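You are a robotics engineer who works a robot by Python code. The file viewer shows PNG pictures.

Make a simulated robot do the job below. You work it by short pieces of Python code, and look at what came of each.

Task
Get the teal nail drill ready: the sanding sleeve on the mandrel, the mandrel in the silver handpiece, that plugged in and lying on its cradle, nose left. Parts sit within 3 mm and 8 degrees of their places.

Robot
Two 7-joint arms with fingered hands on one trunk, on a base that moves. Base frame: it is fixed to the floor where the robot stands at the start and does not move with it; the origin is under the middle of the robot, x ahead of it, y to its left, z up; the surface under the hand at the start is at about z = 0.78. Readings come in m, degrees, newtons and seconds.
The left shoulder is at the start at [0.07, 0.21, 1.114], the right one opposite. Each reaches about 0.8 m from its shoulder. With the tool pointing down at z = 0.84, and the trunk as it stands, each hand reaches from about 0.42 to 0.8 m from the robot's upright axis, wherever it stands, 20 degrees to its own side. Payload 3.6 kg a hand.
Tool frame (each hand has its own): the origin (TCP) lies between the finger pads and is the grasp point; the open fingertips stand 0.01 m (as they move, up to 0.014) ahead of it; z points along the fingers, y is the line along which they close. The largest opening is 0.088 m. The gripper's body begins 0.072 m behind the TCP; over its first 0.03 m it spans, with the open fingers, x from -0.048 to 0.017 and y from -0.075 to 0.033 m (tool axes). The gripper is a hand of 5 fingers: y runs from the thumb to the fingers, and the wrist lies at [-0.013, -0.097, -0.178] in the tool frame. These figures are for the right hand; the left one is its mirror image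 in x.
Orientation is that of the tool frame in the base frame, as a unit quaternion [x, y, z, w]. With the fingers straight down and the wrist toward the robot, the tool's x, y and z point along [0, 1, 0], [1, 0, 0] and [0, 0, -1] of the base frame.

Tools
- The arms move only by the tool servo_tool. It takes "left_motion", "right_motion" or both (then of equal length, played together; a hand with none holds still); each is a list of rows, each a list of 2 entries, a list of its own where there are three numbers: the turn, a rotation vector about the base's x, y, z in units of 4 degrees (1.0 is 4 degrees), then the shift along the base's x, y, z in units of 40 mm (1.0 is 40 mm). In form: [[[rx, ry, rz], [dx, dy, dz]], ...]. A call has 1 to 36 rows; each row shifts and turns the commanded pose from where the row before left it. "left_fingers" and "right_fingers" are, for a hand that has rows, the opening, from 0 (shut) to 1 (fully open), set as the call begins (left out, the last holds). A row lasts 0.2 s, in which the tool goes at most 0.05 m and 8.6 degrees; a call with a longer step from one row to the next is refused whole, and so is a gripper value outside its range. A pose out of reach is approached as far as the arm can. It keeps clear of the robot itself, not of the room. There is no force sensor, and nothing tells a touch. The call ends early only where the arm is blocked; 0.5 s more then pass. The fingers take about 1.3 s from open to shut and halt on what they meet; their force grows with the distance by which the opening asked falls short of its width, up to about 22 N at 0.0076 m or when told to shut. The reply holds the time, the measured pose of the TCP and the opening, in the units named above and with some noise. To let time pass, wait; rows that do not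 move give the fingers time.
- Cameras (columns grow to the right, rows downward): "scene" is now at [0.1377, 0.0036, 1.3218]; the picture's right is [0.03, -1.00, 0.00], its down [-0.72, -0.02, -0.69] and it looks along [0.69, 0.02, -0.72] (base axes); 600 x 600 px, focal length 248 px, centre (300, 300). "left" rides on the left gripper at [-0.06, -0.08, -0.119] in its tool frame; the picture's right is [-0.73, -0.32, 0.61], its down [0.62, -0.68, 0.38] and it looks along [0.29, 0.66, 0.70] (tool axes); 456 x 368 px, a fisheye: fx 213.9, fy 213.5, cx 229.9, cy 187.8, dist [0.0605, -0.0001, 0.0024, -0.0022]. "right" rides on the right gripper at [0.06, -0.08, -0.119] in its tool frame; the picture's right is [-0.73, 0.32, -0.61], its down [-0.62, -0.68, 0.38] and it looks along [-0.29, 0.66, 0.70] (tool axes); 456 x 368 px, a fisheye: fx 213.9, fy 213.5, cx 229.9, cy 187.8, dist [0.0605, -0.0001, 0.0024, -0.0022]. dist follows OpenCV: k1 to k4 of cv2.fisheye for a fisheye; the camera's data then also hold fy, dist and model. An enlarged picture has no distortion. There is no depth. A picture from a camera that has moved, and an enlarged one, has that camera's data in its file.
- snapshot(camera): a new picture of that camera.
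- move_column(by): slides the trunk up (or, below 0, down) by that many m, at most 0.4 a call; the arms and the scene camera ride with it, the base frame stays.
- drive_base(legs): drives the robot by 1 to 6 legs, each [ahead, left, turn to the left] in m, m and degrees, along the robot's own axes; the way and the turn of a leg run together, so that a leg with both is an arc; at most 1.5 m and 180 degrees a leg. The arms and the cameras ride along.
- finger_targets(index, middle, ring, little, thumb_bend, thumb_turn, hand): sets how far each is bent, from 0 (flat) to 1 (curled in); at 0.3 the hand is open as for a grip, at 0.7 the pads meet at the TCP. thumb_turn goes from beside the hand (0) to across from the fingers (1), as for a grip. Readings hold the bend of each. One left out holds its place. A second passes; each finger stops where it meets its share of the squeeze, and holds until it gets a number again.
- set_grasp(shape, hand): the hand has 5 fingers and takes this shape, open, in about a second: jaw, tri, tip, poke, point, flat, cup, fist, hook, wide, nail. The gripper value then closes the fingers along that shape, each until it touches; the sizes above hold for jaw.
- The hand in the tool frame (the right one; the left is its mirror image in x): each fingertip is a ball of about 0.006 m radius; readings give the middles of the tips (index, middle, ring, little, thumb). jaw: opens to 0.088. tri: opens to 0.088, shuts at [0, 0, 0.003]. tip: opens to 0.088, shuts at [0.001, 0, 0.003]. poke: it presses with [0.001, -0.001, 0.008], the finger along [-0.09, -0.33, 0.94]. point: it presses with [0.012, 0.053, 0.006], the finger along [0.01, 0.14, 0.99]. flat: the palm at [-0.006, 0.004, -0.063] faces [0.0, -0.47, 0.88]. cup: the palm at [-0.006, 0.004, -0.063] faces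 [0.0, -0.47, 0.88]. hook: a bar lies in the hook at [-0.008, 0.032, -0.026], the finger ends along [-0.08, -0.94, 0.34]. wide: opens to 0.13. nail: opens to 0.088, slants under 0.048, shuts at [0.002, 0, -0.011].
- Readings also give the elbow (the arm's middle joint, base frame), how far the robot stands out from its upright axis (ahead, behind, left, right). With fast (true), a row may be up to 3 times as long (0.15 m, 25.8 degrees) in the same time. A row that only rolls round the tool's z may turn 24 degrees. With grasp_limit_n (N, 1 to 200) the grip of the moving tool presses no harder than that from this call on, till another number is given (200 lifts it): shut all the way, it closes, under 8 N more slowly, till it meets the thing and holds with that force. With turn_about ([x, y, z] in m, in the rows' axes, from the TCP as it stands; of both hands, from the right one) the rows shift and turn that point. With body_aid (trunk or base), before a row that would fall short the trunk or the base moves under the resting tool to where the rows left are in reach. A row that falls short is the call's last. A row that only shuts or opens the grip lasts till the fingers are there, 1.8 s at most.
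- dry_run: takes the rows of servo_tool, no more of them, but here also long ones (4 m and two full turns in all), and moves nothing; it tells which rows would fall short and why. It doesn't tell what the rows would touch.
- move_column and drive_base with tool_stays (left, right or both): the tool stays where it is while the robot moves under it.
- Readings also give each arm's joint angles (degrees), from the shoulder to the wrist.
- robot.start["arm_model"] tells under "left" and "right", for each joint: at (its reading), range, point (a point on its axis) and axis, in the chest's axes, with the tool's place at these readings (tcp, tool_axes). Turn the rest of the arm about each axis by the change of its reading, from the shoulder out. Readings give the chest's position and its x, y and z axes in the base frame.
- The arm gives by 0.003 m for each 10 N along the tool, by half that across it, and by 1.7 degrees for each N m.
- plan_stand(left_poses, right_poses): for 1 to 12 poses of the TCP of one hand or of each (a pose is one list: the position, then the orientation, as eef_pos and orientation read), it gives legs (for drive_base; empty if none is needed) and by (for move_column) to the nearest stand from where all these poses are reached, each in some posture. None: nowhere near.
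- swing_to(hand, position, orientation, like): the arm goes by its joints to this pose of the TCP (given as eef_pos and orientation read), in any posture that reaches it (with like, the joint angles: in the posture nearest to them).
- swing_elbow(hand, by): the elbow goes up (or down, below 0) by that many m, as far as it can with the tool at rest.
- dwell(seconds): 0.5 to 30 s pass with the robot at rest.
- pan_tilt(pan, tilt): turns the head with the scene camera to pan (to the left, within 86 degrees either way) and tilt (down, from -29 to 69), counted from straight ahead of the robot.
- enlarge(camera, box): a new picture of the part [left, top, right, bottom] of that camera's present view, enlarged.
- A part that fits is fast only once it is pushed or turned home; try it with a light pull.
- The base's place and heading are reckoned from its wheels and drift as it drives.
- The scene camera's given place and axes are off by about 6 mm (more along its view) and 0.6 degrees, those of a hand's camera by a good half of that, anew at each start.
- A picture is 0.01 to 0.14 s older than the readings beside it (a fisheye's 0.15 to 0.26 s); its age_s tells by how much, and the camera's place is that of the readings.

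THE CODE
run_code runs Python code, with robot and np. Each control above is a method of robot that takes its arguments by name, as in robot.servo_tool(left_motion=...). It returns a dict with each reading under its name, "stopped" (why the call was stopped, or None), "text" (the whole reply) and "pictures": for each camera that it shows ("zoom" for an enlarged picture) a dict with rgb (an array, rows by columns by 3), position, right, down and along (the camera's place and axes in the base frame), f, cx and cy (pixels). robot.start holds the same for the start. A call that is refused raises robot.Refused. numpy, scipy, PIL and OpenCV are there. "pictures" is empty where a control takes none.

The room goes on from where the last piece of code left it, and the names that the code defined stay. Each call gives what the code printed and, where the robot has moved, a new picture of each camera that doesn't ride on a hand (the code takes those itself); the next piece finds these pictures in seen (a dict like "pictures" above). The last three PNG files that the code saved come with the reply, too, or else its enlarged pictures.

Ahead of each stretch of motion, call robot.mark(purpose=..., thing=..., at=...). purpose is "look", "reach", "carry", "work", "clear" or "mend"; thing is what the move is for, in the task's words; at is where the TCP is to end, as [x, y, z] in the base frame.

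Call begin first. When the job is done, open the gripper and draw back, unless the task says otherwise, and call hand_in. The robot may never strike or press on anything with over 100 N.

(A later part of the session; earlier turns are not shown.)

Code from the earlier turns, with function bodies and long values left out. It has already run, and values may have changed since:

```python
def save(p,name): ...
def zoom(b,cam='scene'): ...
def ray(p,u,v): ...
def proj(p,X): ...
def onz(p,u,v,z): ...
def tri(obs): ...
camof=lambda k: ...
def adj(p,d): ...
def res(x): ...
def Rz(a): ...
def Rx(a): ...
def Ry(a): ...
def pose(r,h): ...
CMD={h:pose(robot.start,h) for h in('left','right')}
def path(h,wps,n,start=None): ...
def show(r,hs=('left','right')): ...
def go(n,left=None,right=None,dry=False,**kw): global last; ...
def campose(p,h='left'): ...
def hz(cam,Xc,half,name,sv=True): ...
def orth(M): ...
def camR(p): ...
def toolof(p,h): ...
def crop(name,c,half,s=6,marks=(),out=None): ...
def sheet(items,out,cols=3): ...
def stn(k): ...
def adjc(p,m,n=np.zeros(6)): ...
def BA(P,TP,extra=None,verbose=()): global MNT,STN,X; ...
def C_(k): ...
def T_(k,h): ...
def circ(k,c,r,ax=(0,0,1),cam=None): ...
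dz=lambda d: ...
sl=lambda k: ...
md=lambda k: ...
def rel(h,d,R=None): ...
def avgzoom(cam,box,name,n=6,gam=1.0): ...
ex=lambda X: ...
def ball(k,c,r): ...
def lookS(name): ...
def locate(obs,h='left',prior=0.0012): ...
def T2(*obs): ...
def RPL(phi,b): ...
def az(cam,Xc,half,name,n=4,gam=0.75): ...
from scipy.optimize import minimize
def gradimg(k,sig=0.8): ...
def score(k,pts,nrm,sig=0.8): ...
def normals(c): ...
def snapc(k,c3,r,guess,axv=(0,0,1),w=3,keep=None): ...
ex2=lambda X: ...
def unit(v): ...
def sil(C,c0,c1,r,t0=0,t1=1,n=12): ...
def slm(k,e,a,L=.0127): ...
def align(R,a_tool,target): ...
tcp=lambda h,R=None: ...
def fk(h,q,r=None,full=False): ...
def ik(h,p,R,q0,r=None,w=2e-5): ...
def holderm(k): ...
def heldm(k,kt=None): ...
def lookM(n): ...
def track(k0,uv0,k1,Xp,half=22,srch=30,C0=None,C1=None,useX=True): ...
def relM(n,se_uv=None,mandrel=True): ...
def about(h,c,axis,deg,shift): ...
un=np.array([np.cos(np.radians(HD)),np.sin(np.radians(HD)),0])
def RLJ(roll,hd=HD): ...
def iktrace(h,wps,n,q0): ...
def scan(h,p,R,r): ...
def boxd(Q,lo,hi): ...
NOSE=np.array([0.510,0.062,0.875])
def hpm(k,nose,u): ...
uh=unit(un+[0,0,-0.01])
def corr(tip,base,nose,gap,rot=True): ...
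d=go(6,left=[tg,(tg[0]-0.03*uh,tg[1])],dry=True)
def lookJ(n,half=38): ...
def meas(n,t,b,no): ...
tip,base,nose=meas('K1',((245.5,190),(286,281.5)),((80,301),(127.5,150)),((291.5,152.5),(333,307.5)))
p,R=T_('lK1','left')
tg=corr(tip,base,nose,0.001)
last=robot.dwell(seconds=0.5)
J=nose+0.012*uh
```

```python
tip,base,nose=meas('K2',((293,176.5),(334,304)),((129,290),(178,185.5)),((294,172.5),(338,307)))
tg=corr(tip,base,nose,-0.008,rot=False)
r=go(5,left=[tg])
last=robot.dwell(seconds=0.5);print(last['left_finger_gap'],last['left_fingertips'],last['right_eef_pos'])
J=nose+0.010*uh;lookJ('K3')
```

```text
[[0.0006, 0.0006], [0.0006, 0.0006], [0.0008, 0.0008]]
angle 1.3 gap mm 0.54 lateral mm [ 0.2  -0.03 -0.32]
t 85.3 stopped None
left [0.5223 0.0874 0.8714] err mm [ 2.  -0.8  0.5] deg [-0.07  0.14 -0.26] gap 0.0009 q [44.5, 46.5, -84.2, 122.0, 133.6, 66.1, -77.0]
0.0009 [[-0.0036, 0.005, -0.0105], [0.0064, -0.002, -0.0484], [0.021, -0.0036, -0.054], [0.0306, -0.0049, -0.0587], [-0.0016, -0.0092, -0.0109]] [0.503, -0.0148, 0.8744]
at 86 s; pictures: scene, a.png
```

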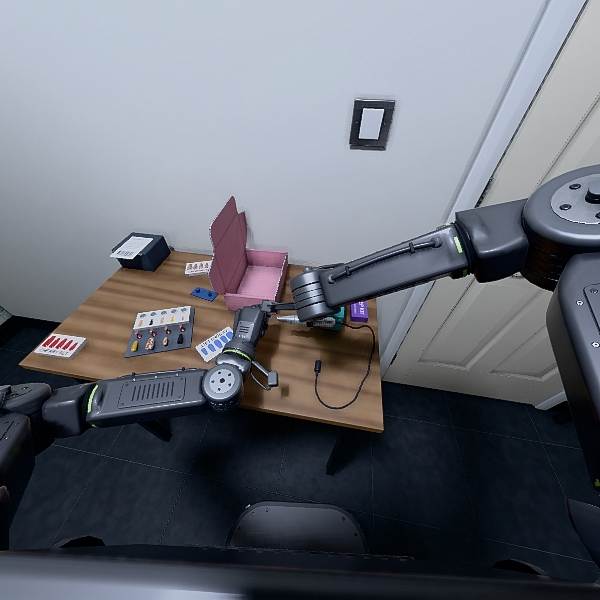

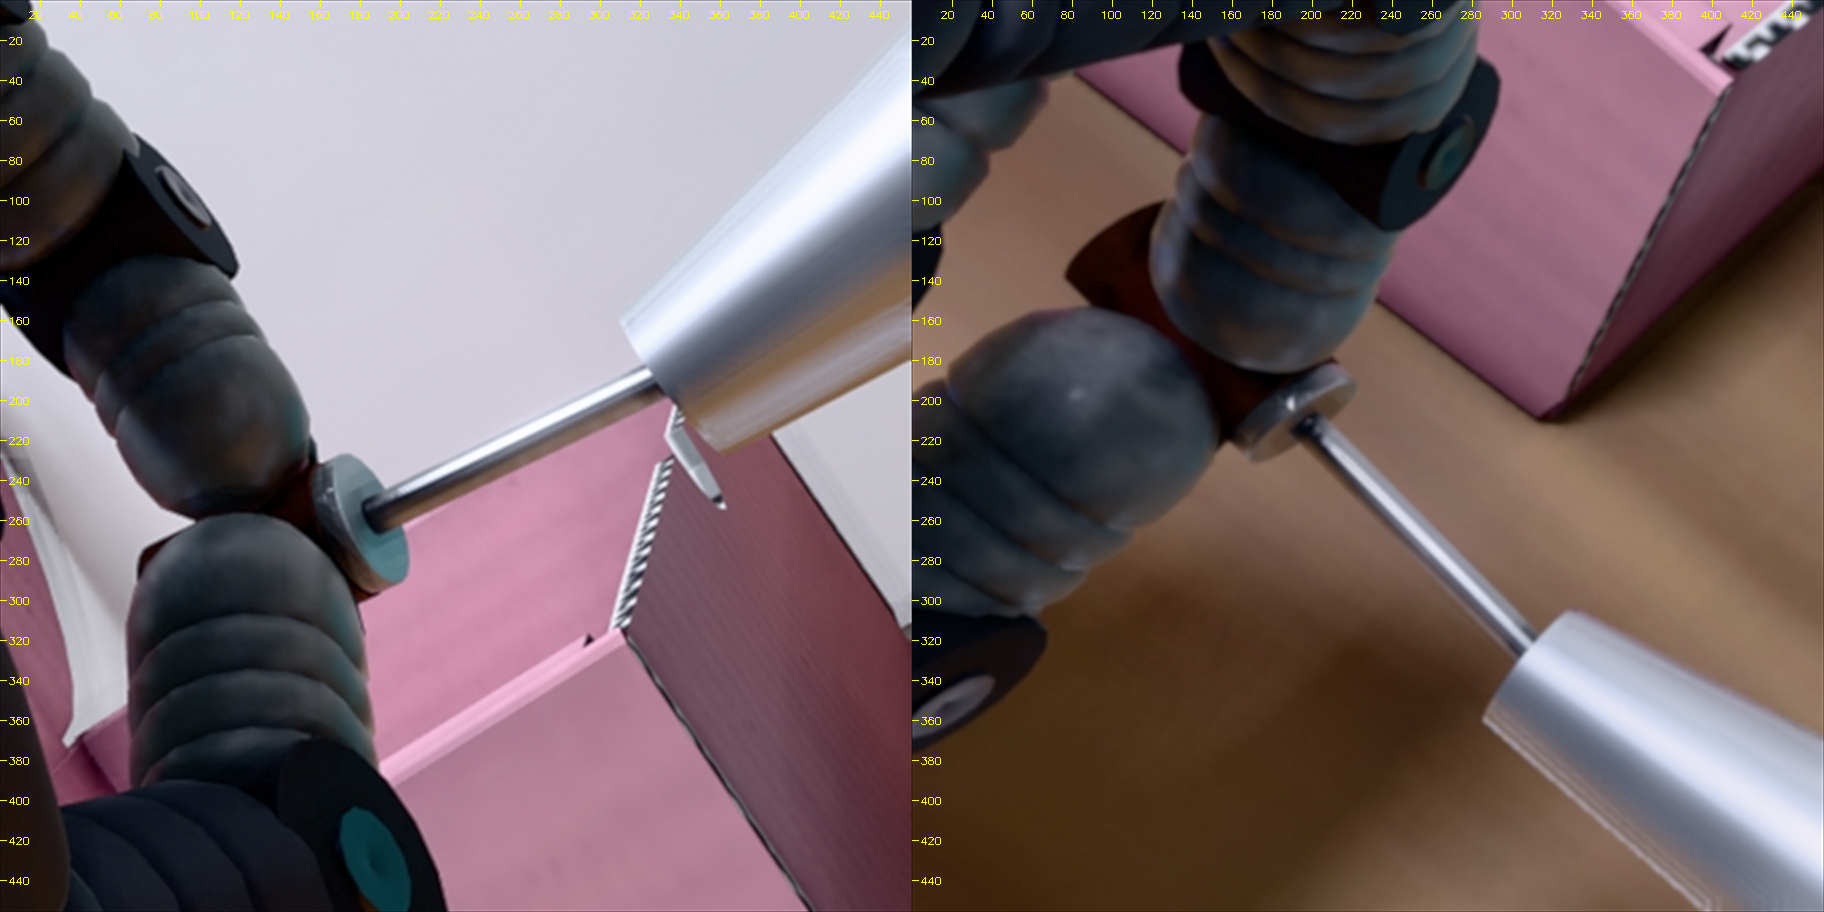

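```python
nose0=nose.copy()
ent,base,nose=meas('K3',((330,188.5),(305.5,322)),((186,257),(197,212)),((335,192.5),(309,332.5)))
a=unit(ent-base);print('axis',a,'vs',-uh,np.degrees(np.arccos(a@-uh)),'visible',np.linalg.norm(ent-base),'nose moved',nose-nose0)
tip=base+a*0.0238;v=tip-nose;print('tip depth',v@uh,'lat',v-(v@uh)*uh)
p,R=T_('lK3','left');print(R.T@a,R.T@(base-p))
az('right',nose-0.028*un,62,'rJ3',n=2,gam=0.85);az('left',nose-0.02*un,75,'lJ3',n=2,gam=0.75)
sheet([('lJ3',(228,228),228,2,hpm('lJ3',nose-0.002*uh,uh)),('rJ3',(228,228),228,2,hpm('rJ3',nose-0.002*uh,uh))],'a.png',2)
print(last['right_fingertips'],last['right_finger_gap'])
```

```text
[[0.0012, 0.0012], [0.0009, 0.0009], [0.0008, 0.0008]]
axis [-0.2301 -0.9661 -0.1172] vs [-0.1219 -0.9925  0.01  ] 9.702162367547798 visible 0.01908170478462014 nose moved [-0.0034 -0.0019 -0.0041]
tip depth -0.003896510413951361 lat [ 0.0001 -0.      0.    ]
[-0.9792 -0.1872  0.078 ] [-0.0075 -0.0026 -0.0062]
[[0.0063, 0.0133, 0.0031], [-0.0083, 0.0132, 0.0033], [-0.0209, -0.0045, -0.0543], [-0.0316, -0.0058, -0.0592], [-0.0012, -0.0158, 0.0023]] 0.0165
at 86 s; pictures: a.png
```

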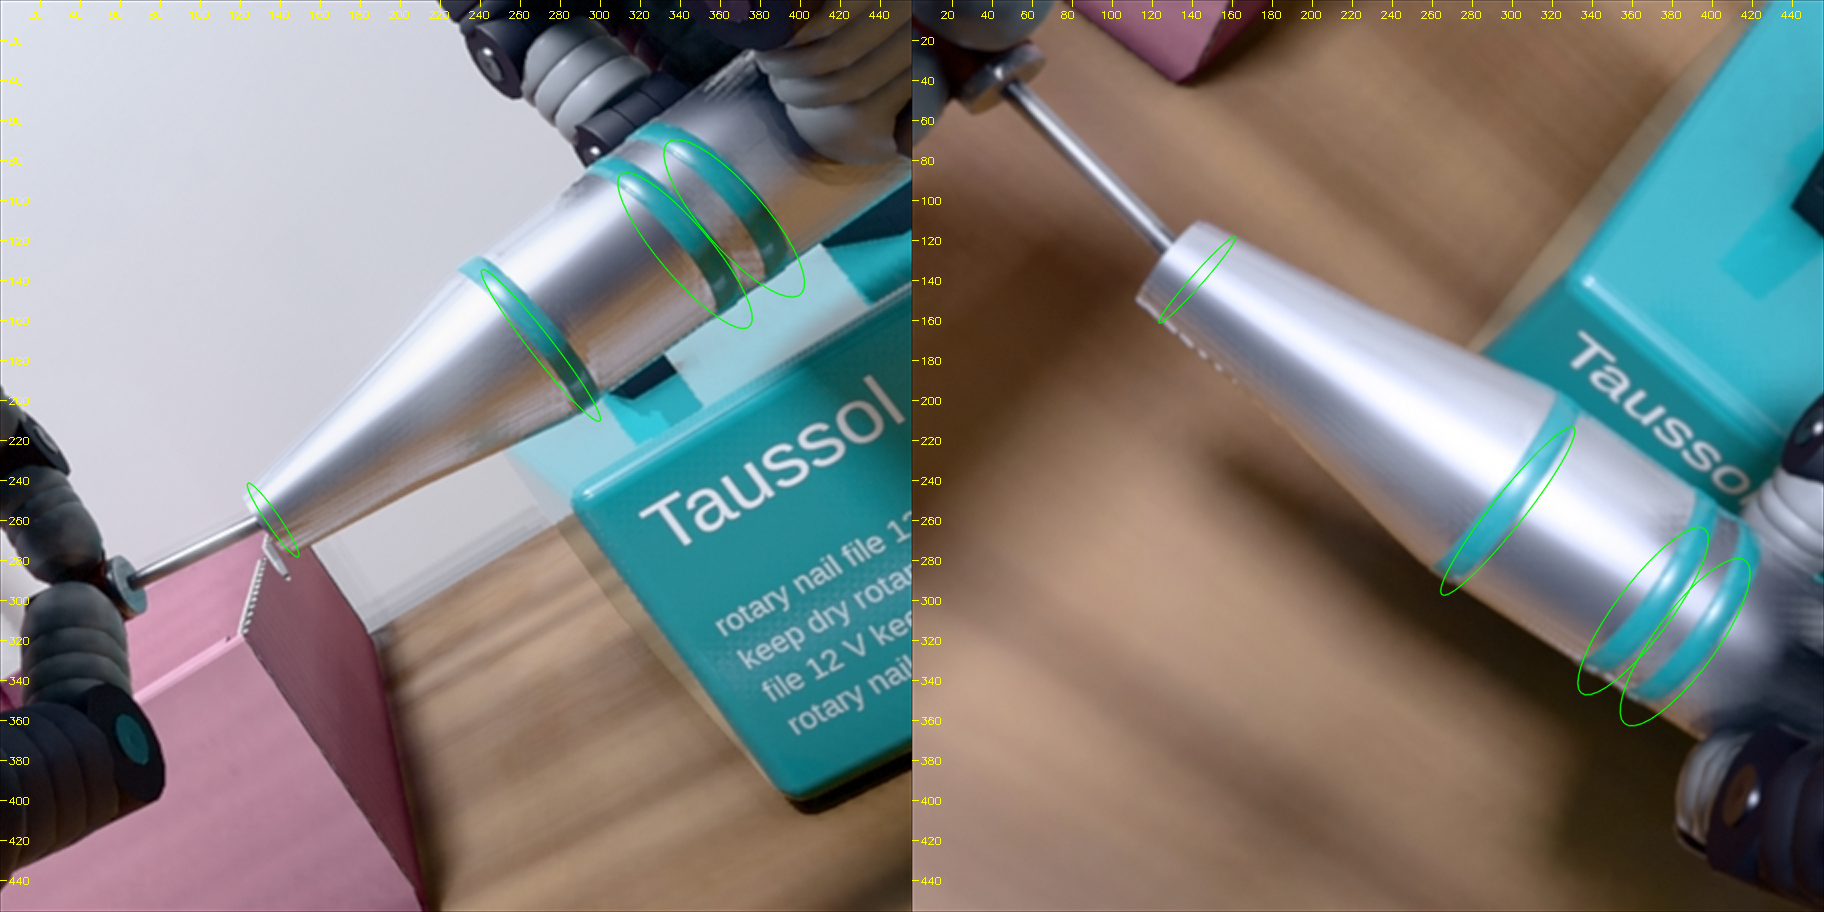

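```python
robot.mark(purpose='mend',thing='mandrel into the handpiece',at=(CMD['left'][0]+0.005*uh).tolist())
r=go(3,left=[rel('left',0.005*uh+[-0.001,0,-0.001])])
last=robot.dwell(seconds=0.5);print(last['left_finger_gap'],last['left_fingertips'],last['right_fingertips'])
J=nose+0.010*uh;lookJ('K4')
az('right',nose-0.028*un,62,'rJ4',n=2,gam=0.85);az('left',nose-0.028*un,62,'lJ4',n=2,gam=0.75)
sheet([('lJ4',(228,228),228,2),('rJ4',(228,228),228,2)],'b.png',2)
```

```text
t 86.8 stopped None
left [0.5208 0.0914 0.8709] err mm [ 0.9 -1.7  1.1] deg [-0.07  0.14 -0.26] gap 0.0005 q [44.3, 47.3, -84.2, 122.2, 133.4, 65.7, -76.5]
0.0005 [[-0.0036, 0.005, -0.0105], [0.0064, -0.002, -0.0484], [0.021, -0.0036, -0.054], [0.0306, -0.0049, -0.0587], [-0.0025, -0.0097, -0.0111]] [[0.0079, 0.0132, 0.0028], [-0.0083, 0.0132, 0.0033], [-0.0209, -0.0045, -0.0543], [-0.0316, -0.0058, -0.0592], [-0.0004, -0.0155, 0.0018]]
at 87 s; pictures: scene, a.png, b.png
```

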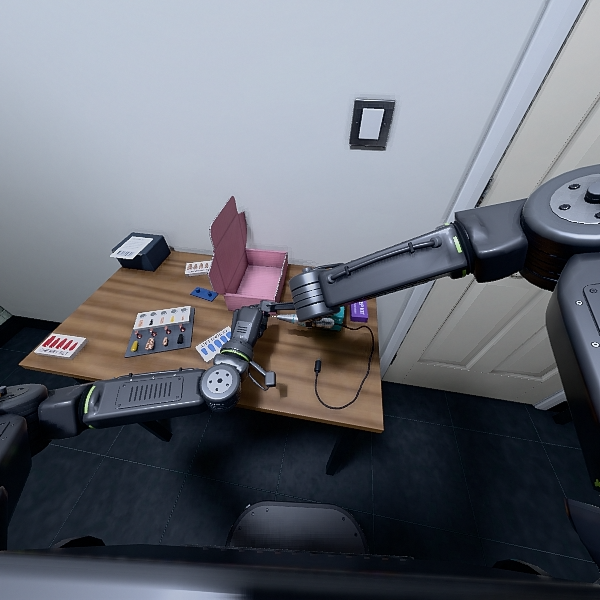

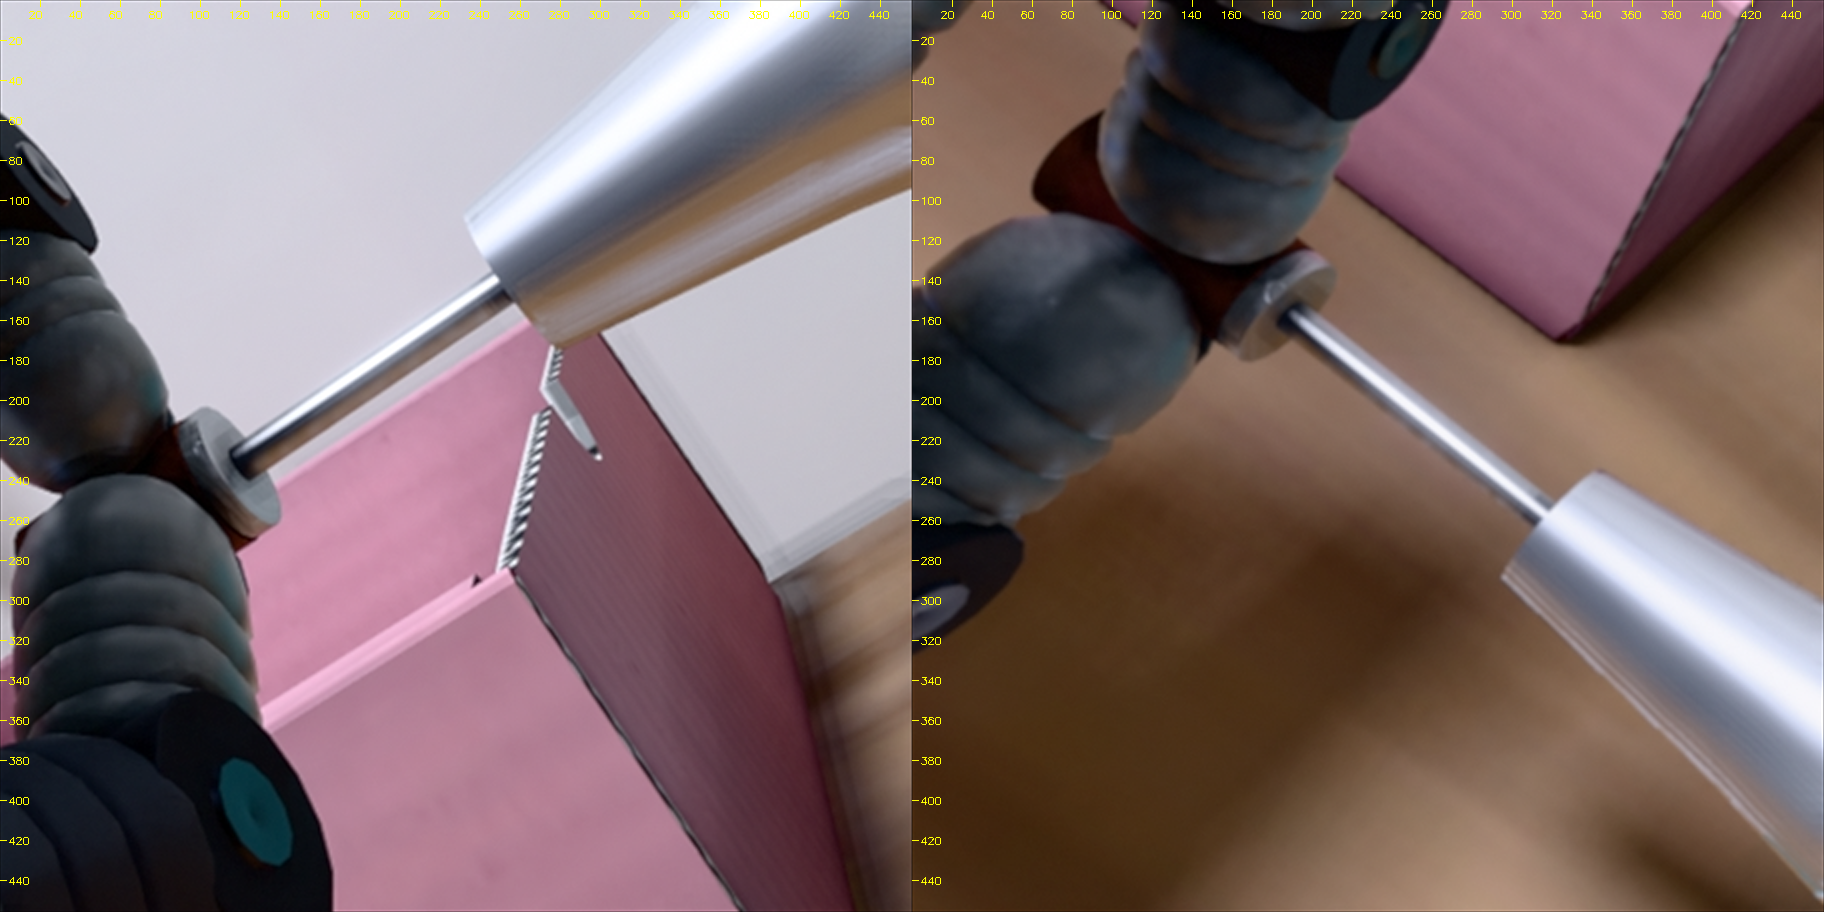

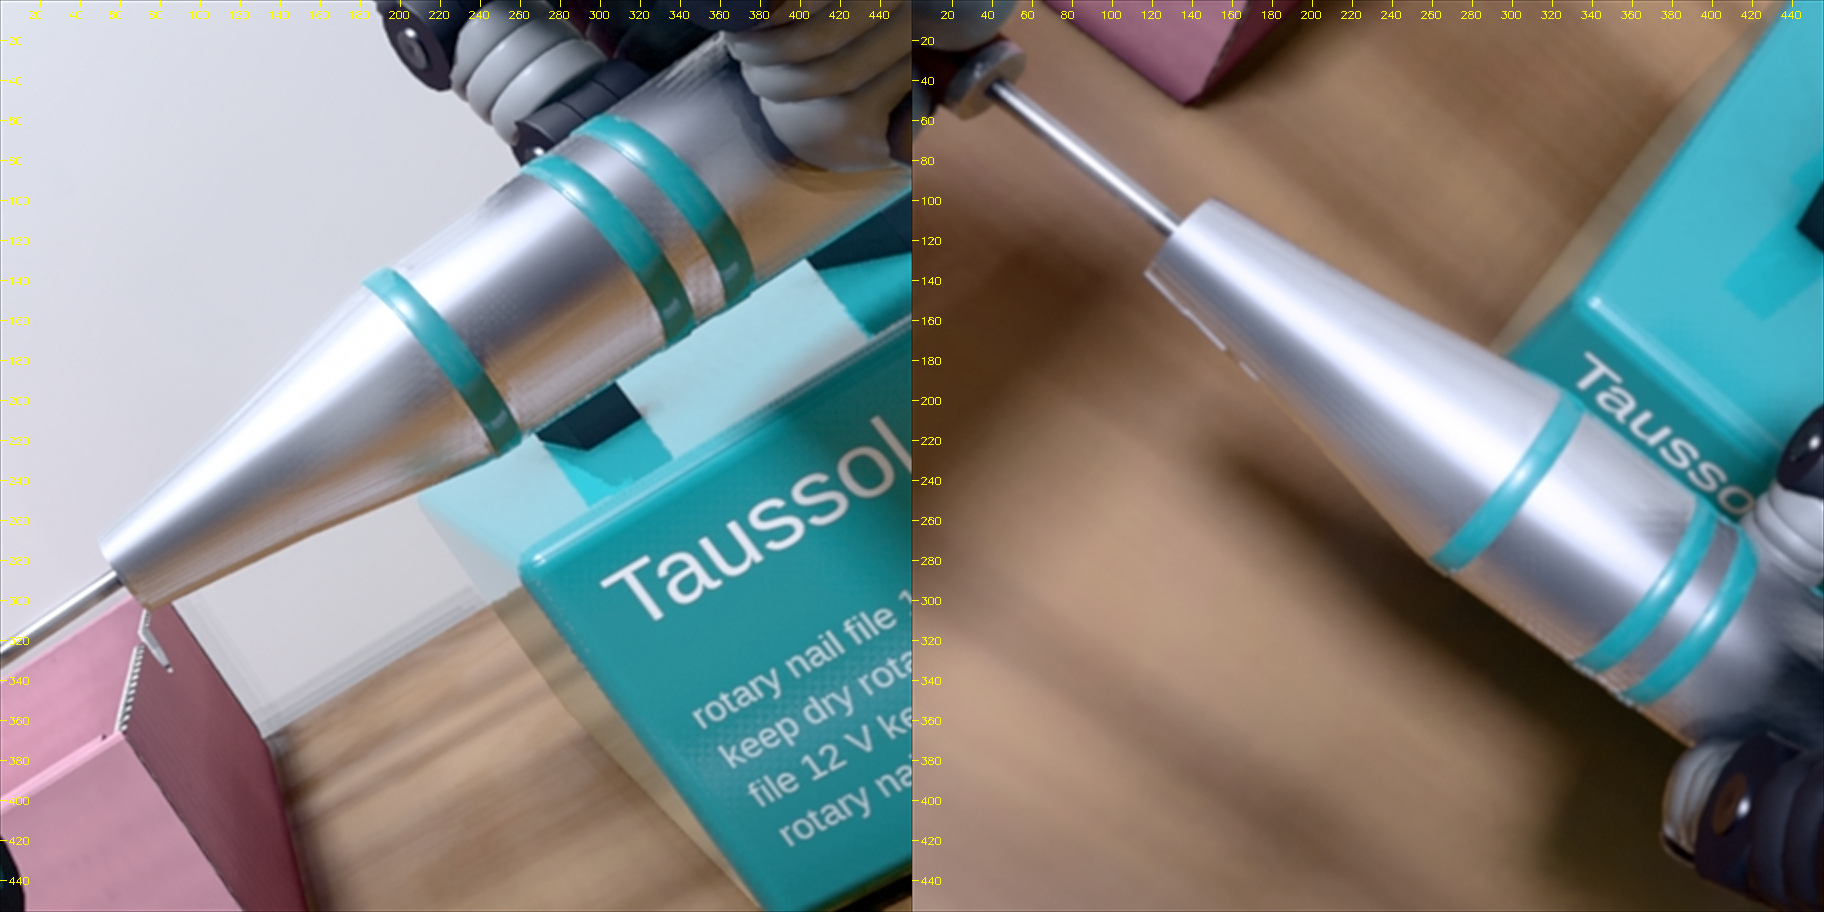

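```python
ent,base,nose=meas('K4',((252,144),(319,255.5)),((121,231),(189,157.5)),((255.5,141.5),(319.5,262)))
a=unit(ent-base);print('mandrel axis',a,'visible',np.linalg.norm(ent-base),'nose moved',nose-nose0)
tip=base+a*0.0238;v=tip-nose;print('tip depth',v@uh,'lat',v-(v@uh)*uh)
def fitHP(pics,nose,u,show='b.png'):
    """handpiece pose from the teal rings and the outline"""
    e1=unit(np.cross(u,[0,0,1]));e2=np.cross(u,e1)
    def model(x,k):
        n=nose+0.001*(x[0]*e1+x[1]*e2+x[2]*u);uu=unit(u+np.radians(1)*(x[3]*e1+x[4]*e2));C=C_(k)
        cs=sil(C,n-.042*uu,n-.066*uu,.0108*(1+x[5]/100),n=25)
        a_=sil(C,n,n-uu*1e-4,.0051,n=2);b_=sil(C,n-.0375*uu,n-.0376*uu,.0108*(1+x[5]/100),n=2)
        cs+=[np.linspace(a_[i][0],b_[i][0],30) for i in(0,1)]
        return cs,n,uu
    def cost(x):
        s=0
        for k in pics:
            for c in model(x,k)[0]:s+=score(k,c,normals(c),1.2)
        return -s+0.02*x[2]**2
    x=np.zeros(6)
    for it in range(2):x=minimize(cost,x,method='Powell',options=dict(xtol=1e-2,ftol=1e-4),bounds=[(-1.5,1.5)]*3+[(-3,3)]*2+[(-4,4)]).x
    if show:sheet([(k,(228,228),228,2,model(x,k)[0]) for k in pics],show,2)
    return model(x,pics[0])[1:]+(x,)
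n2,u2,x=fitHP(['lJ4','rJ4'],nose,uh);print(n2,u2,x,'kink',np.degrees(np.arccos(a@-u2)))
p,R=T_('lK4','left');print(R.T@a,R.T@(base-p))
```

```text
[[0.0, 0.0], [0.0003, 0.0003], [0.0, 0.0]]
mandrel axis [-0.1197 -0.9928  0.0066] visible 0.019040615955021344 nose moved [-0.0025 -0.0003  0.0004]
tip depth -0.004125067278048484 lat [ 0.0008 -0.0001 -0.0001]
[0.5085 0.0619 0.8746] [ 0.1207  0.9926 -0.0123] [-0.2737 -0.3198 -1.4961 -0.0645  0.1316 -0.3263] kink 0.32949138454916604
[-0.9947 -0.0219  0.1009] [-0.01   -0.0026 -0.0069]
at 87 s; pictures: b.png
```

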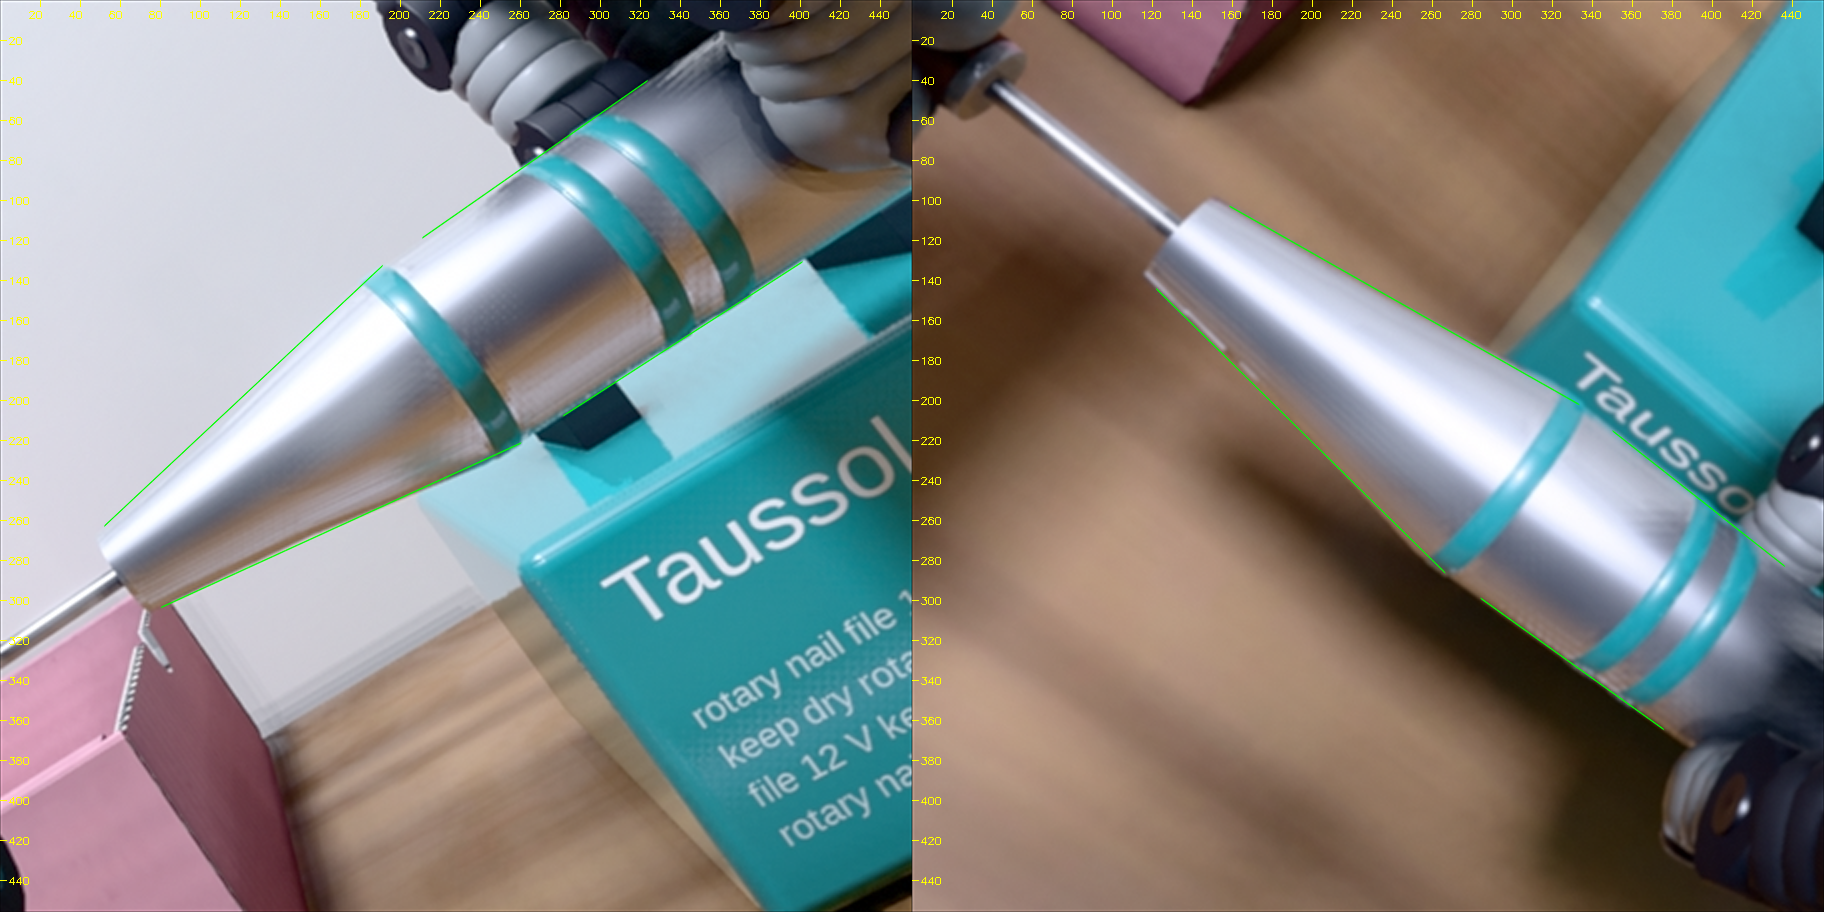

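```python
uh=u2.copy()
robot.mark(purpose='work',thing='mandrel into the handpiece',at=(CMD['left'][0]-0.017*uh).tolist())
r=go(3,left=[rel('left',-0.0025*uh)])
last=robot.dwell(seconds=0.5);print(last['left_finger_gap'],last['left_fingertips'],last['right_fingertips'])
lookJ('K5')
```

```text
t 88.2 stopped None
left [0.5201 0.0908 0.8727] err mm [0.5 0.1 2.8] deg [-0.07  0.14 -0.26] gap 0.0005 q [44.3, 47.1, -84.2, 122.3, 133.4, 65.9, -76.7]
0.0005 [[-0.0036, 0.005, -0.0105], [0.0064, -0.002, -0.0484], [0.021, -0.0036, -0.054], [0.0306, -0.0049, -0.0587], [-0.0025, -0.0097, -0.0111]] [[0.0079, 0.0132, 0.0028], [-0.0083, 0.0132, 0.0033], [-0.0209, -0.0045, -0.0543], [-0.0316, -0.0058, -0.0592], [-0.0004, -0.0155, 0.0018]]
at 89 s; pictures: scene, a.png
```

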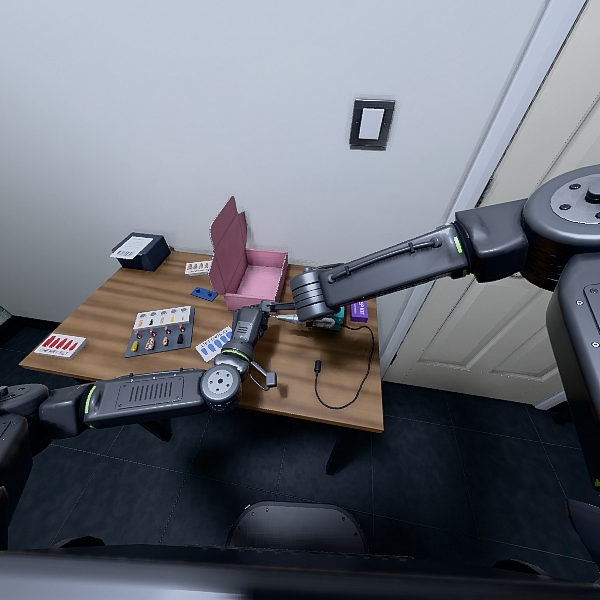

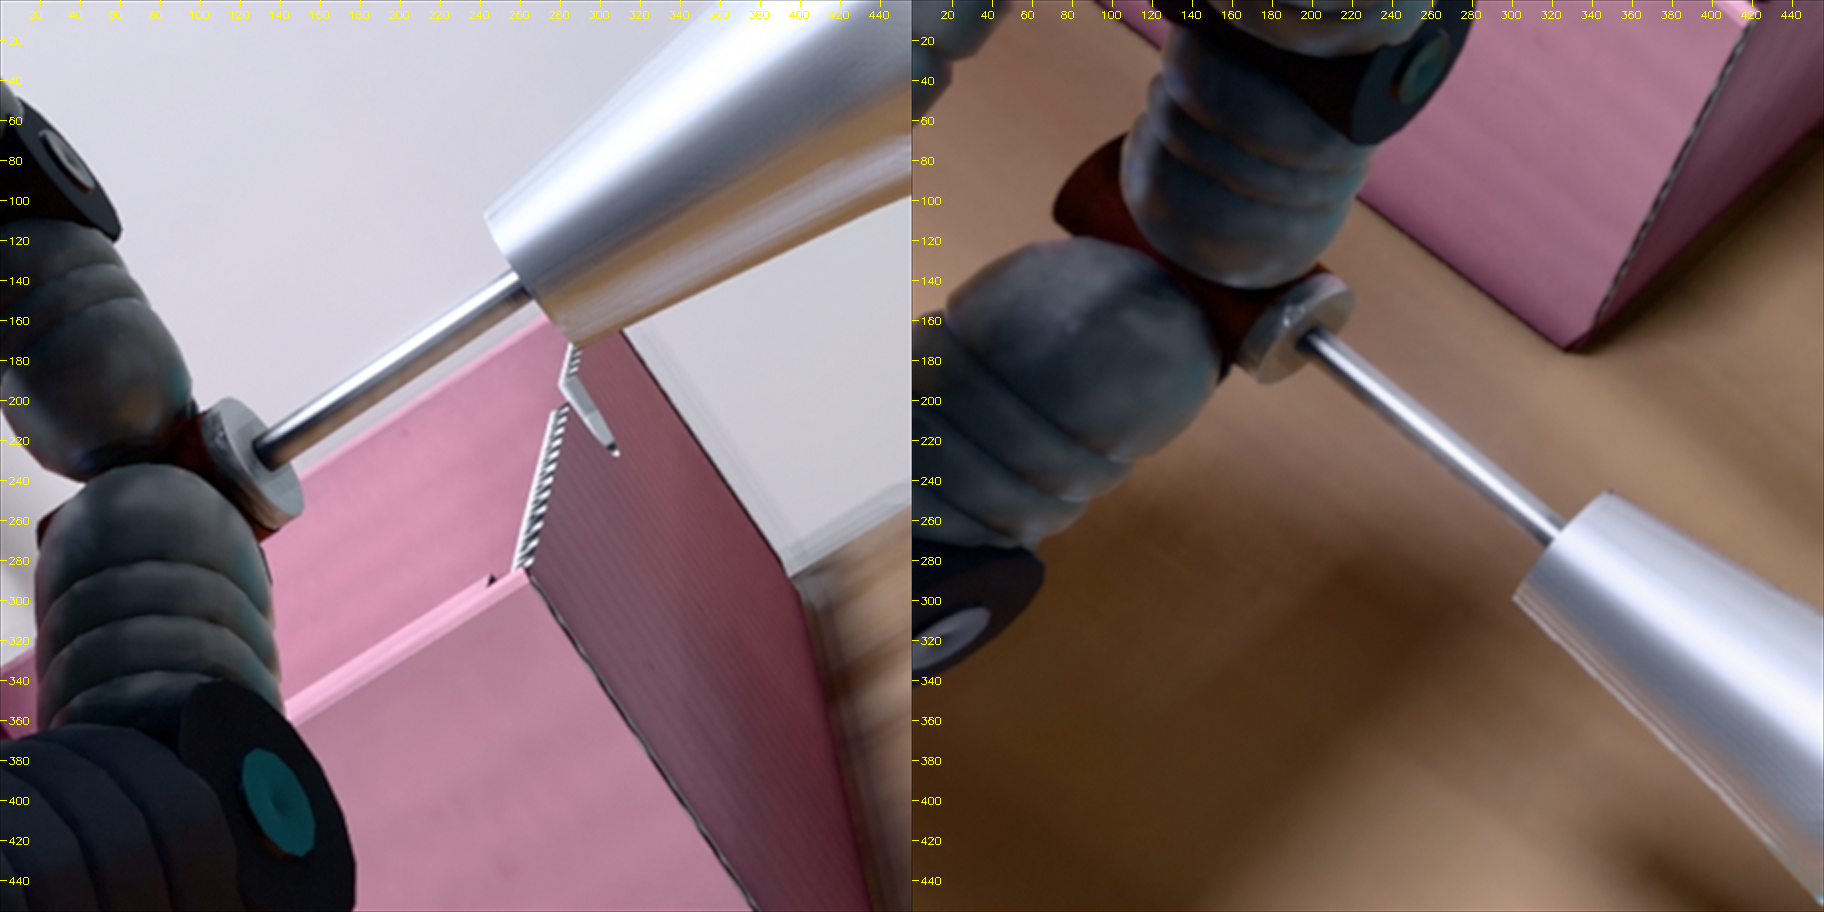

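```python
r=go(3,left=[rel('left',-0.0025*uh)])
last=robot.dwell(seconds=0.5);print(last['left_finger_gap'],last['left_fingertips'],last['right_fingertips'])
lookJ('K6')
```

```text
t 89.6 stopped None
left [0.5183 0.0889 0.8699] err mm [-1.   0.7  0. ] deg [-0.07  0.14 -0.26] gap 0.0005 q [44.1, 46.8, -84.3, 122.2, 133.2, 66.1, -76.8]
0.0004 [[-0.0036, 0.005, -0.0105], [0.0064, -0.002, -0.0484], [0.021, -0.0036, -0.054], [0.0306, -0.0049, -0.0587], [-0.0025, -0.0097, -0.0111]] [[0.0079, 0.0132, 0.0028], [-0.0083, 0.0132, 0.0033], [-0.0209, -0.0045, -0.0543], [-0.0316, -0.0058, -0.0592], [-0.0004, -0.0155, 0.0018]]
at 90 s; pictures: scene, a.png
```

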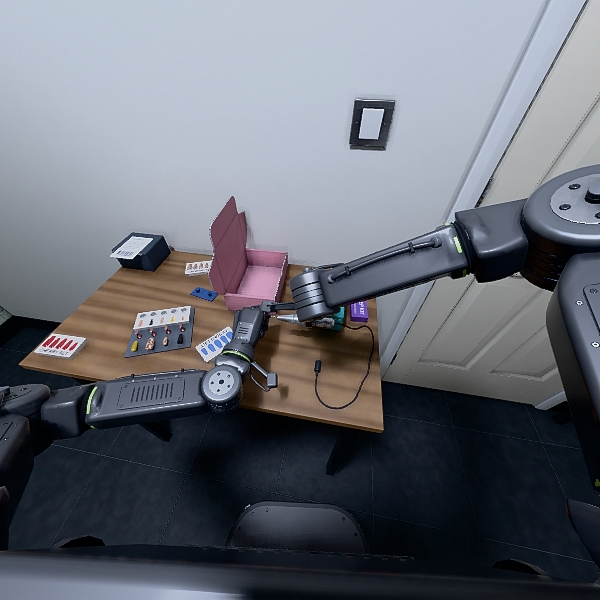

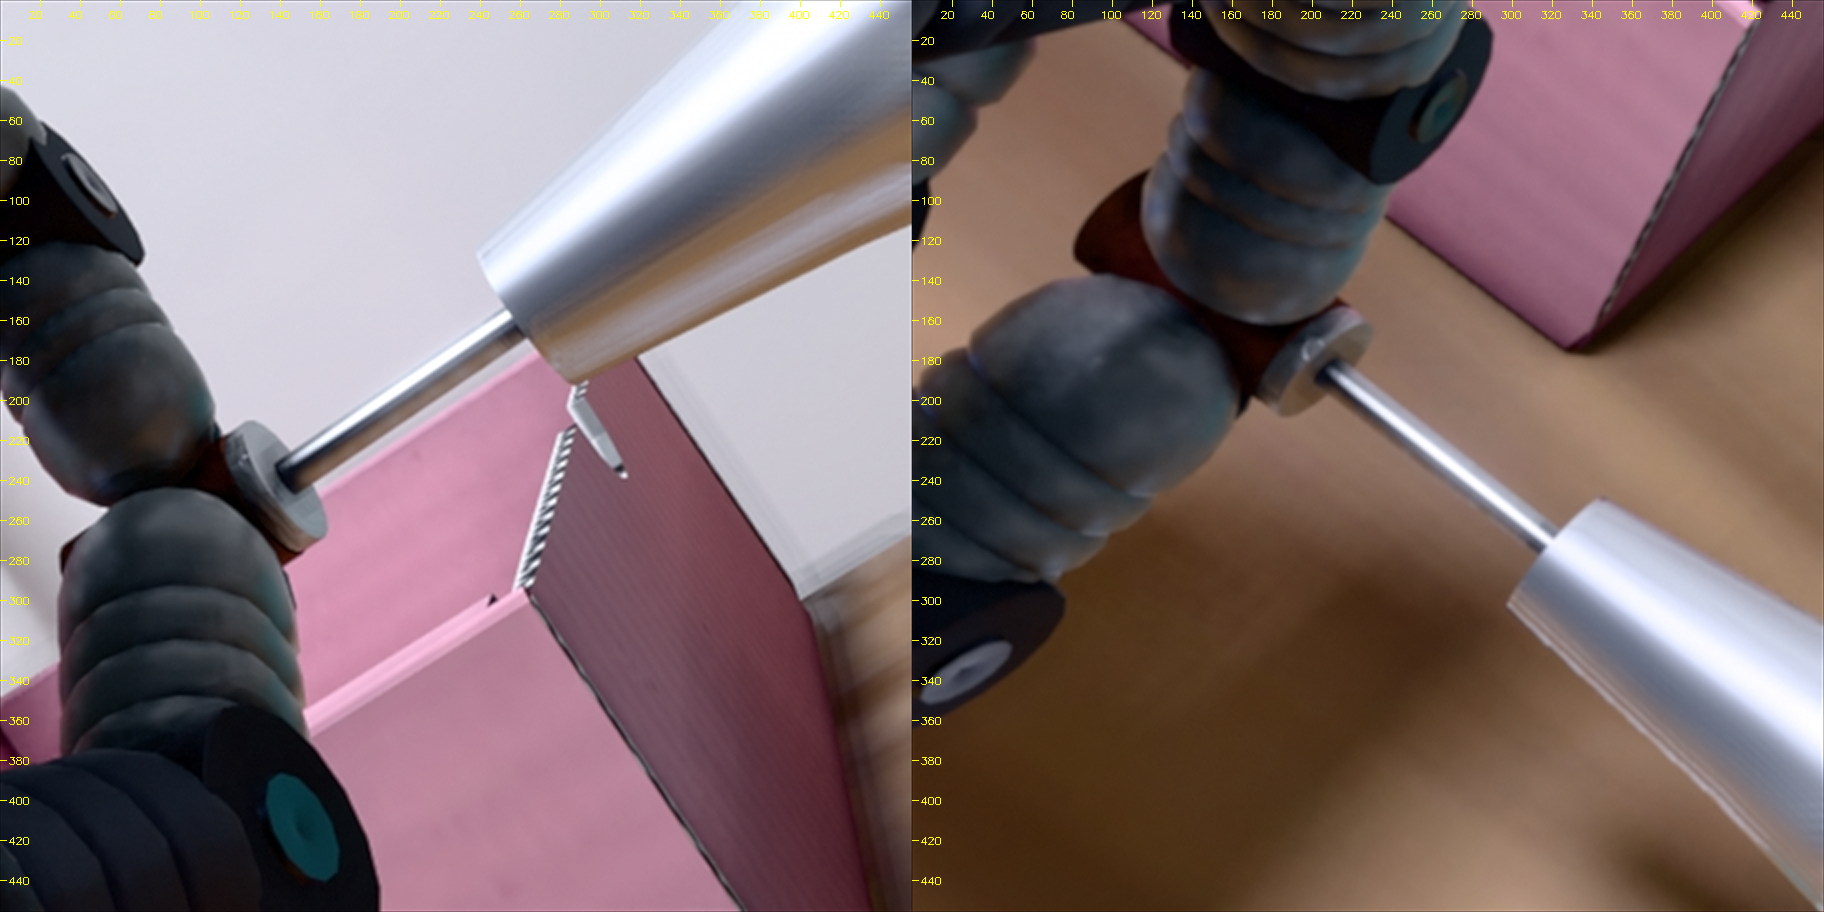

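```python
r=go(5,left=[rel('left',-0.005*uh)])
last=robot.dwell(seconds=0.5);print(last['left_finger_gap'],last['left_fingertips'],last['right_fingertips'])
J=nose+0.005*uh;lookJ('K7')
```

```text
t 91.5 stopped None
left [0.5182 0.0839 0.8693] err mm [-0.5  0.7 -0.7] deg [ 0.07  0.13 -0.19] gap 0.0004 q [44.1, 46.0, -84.2, 122.2, 133.4, 66.7, -77.6]
0.0004 [[-0.0036, 0.005, -0.0105], [0.0064, -0.002, -0.0484], [0.021, -0.0036, -0.054], [0.0306, -0.0049, -0.0587], [-0.0025, -0.0097, -0.0111]] [[0.0079, 0.0132, 0.0028], [-0.0083, 0.0132, 0.0033], [-0.0209, -0.0045, -0.0543], [-0.0316, -0.0058, -0.0592], [-0.0015, -0.0161, 0.0016]]
at 92 s; pictures: scene, a.png
```

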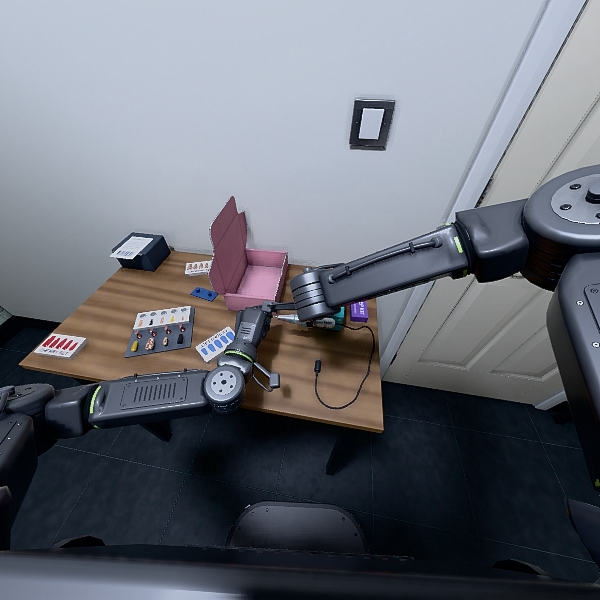

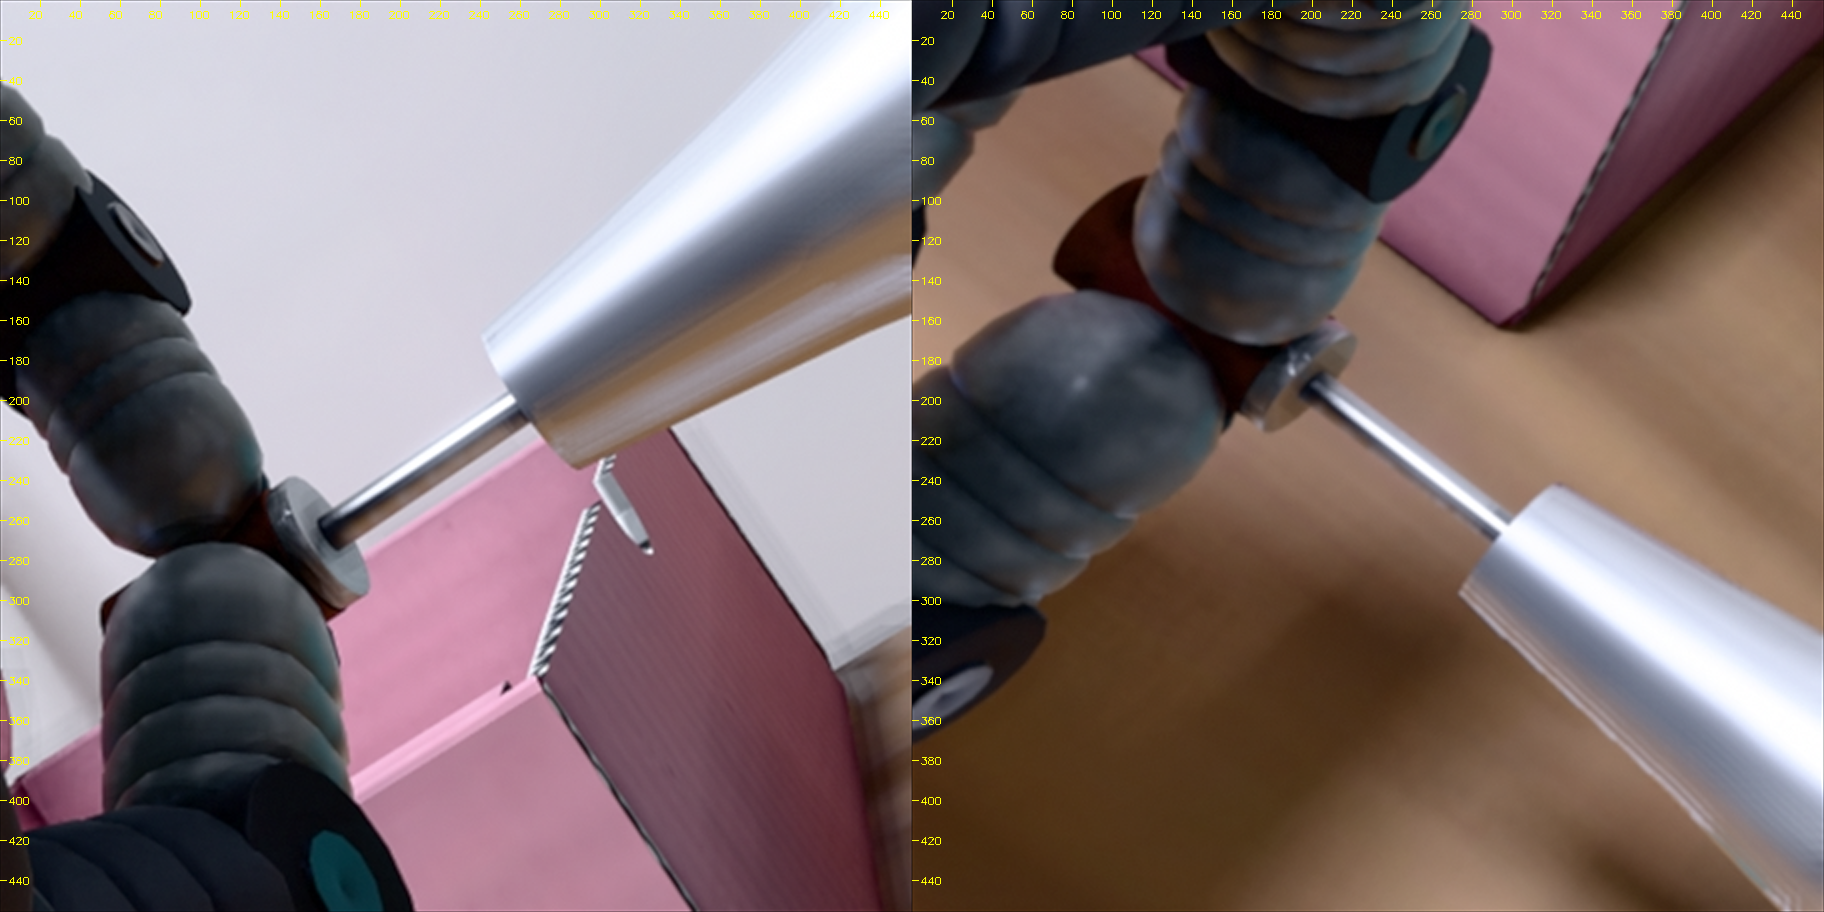

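```python
r=go(4,left=[rel('left',-0.003*uh)])
last=robot.dwell(seconds=0.5);print(last['left_finger_gap'],last['left_fingertips'],last['right_fingertips'])
lookJ('K8')
```

```text
t 93.1 stopped None
left [0.5175 0.0817 0.8701] err mm [-0.8  1.5  0.1] deg [ 0.07  0.13 -0.19] gap 0.0004 q [44.0, 45.5, -84.2, 121.9, 133.3, 66.9, -77.8]
0.0004 [[-0.0029, 0.0047, -0.0102], [0.0064, -0.002, -0.0484], [0.021, -0.0036, -0.054], [0.0306, -0.0049, -0.0587], [-0.0025, -0.0097, -0.0111]] [[0.0079, 0.0132, 0.0028], [-0.0083, 0.0132, 0.0033], [-0.0209, -0.0045, -0.0543], [-0.0316, -0.0058, -0.0592], [0.0, -0.0168, 0.0022]]
at 94 s; pictures: scene, a.png
```

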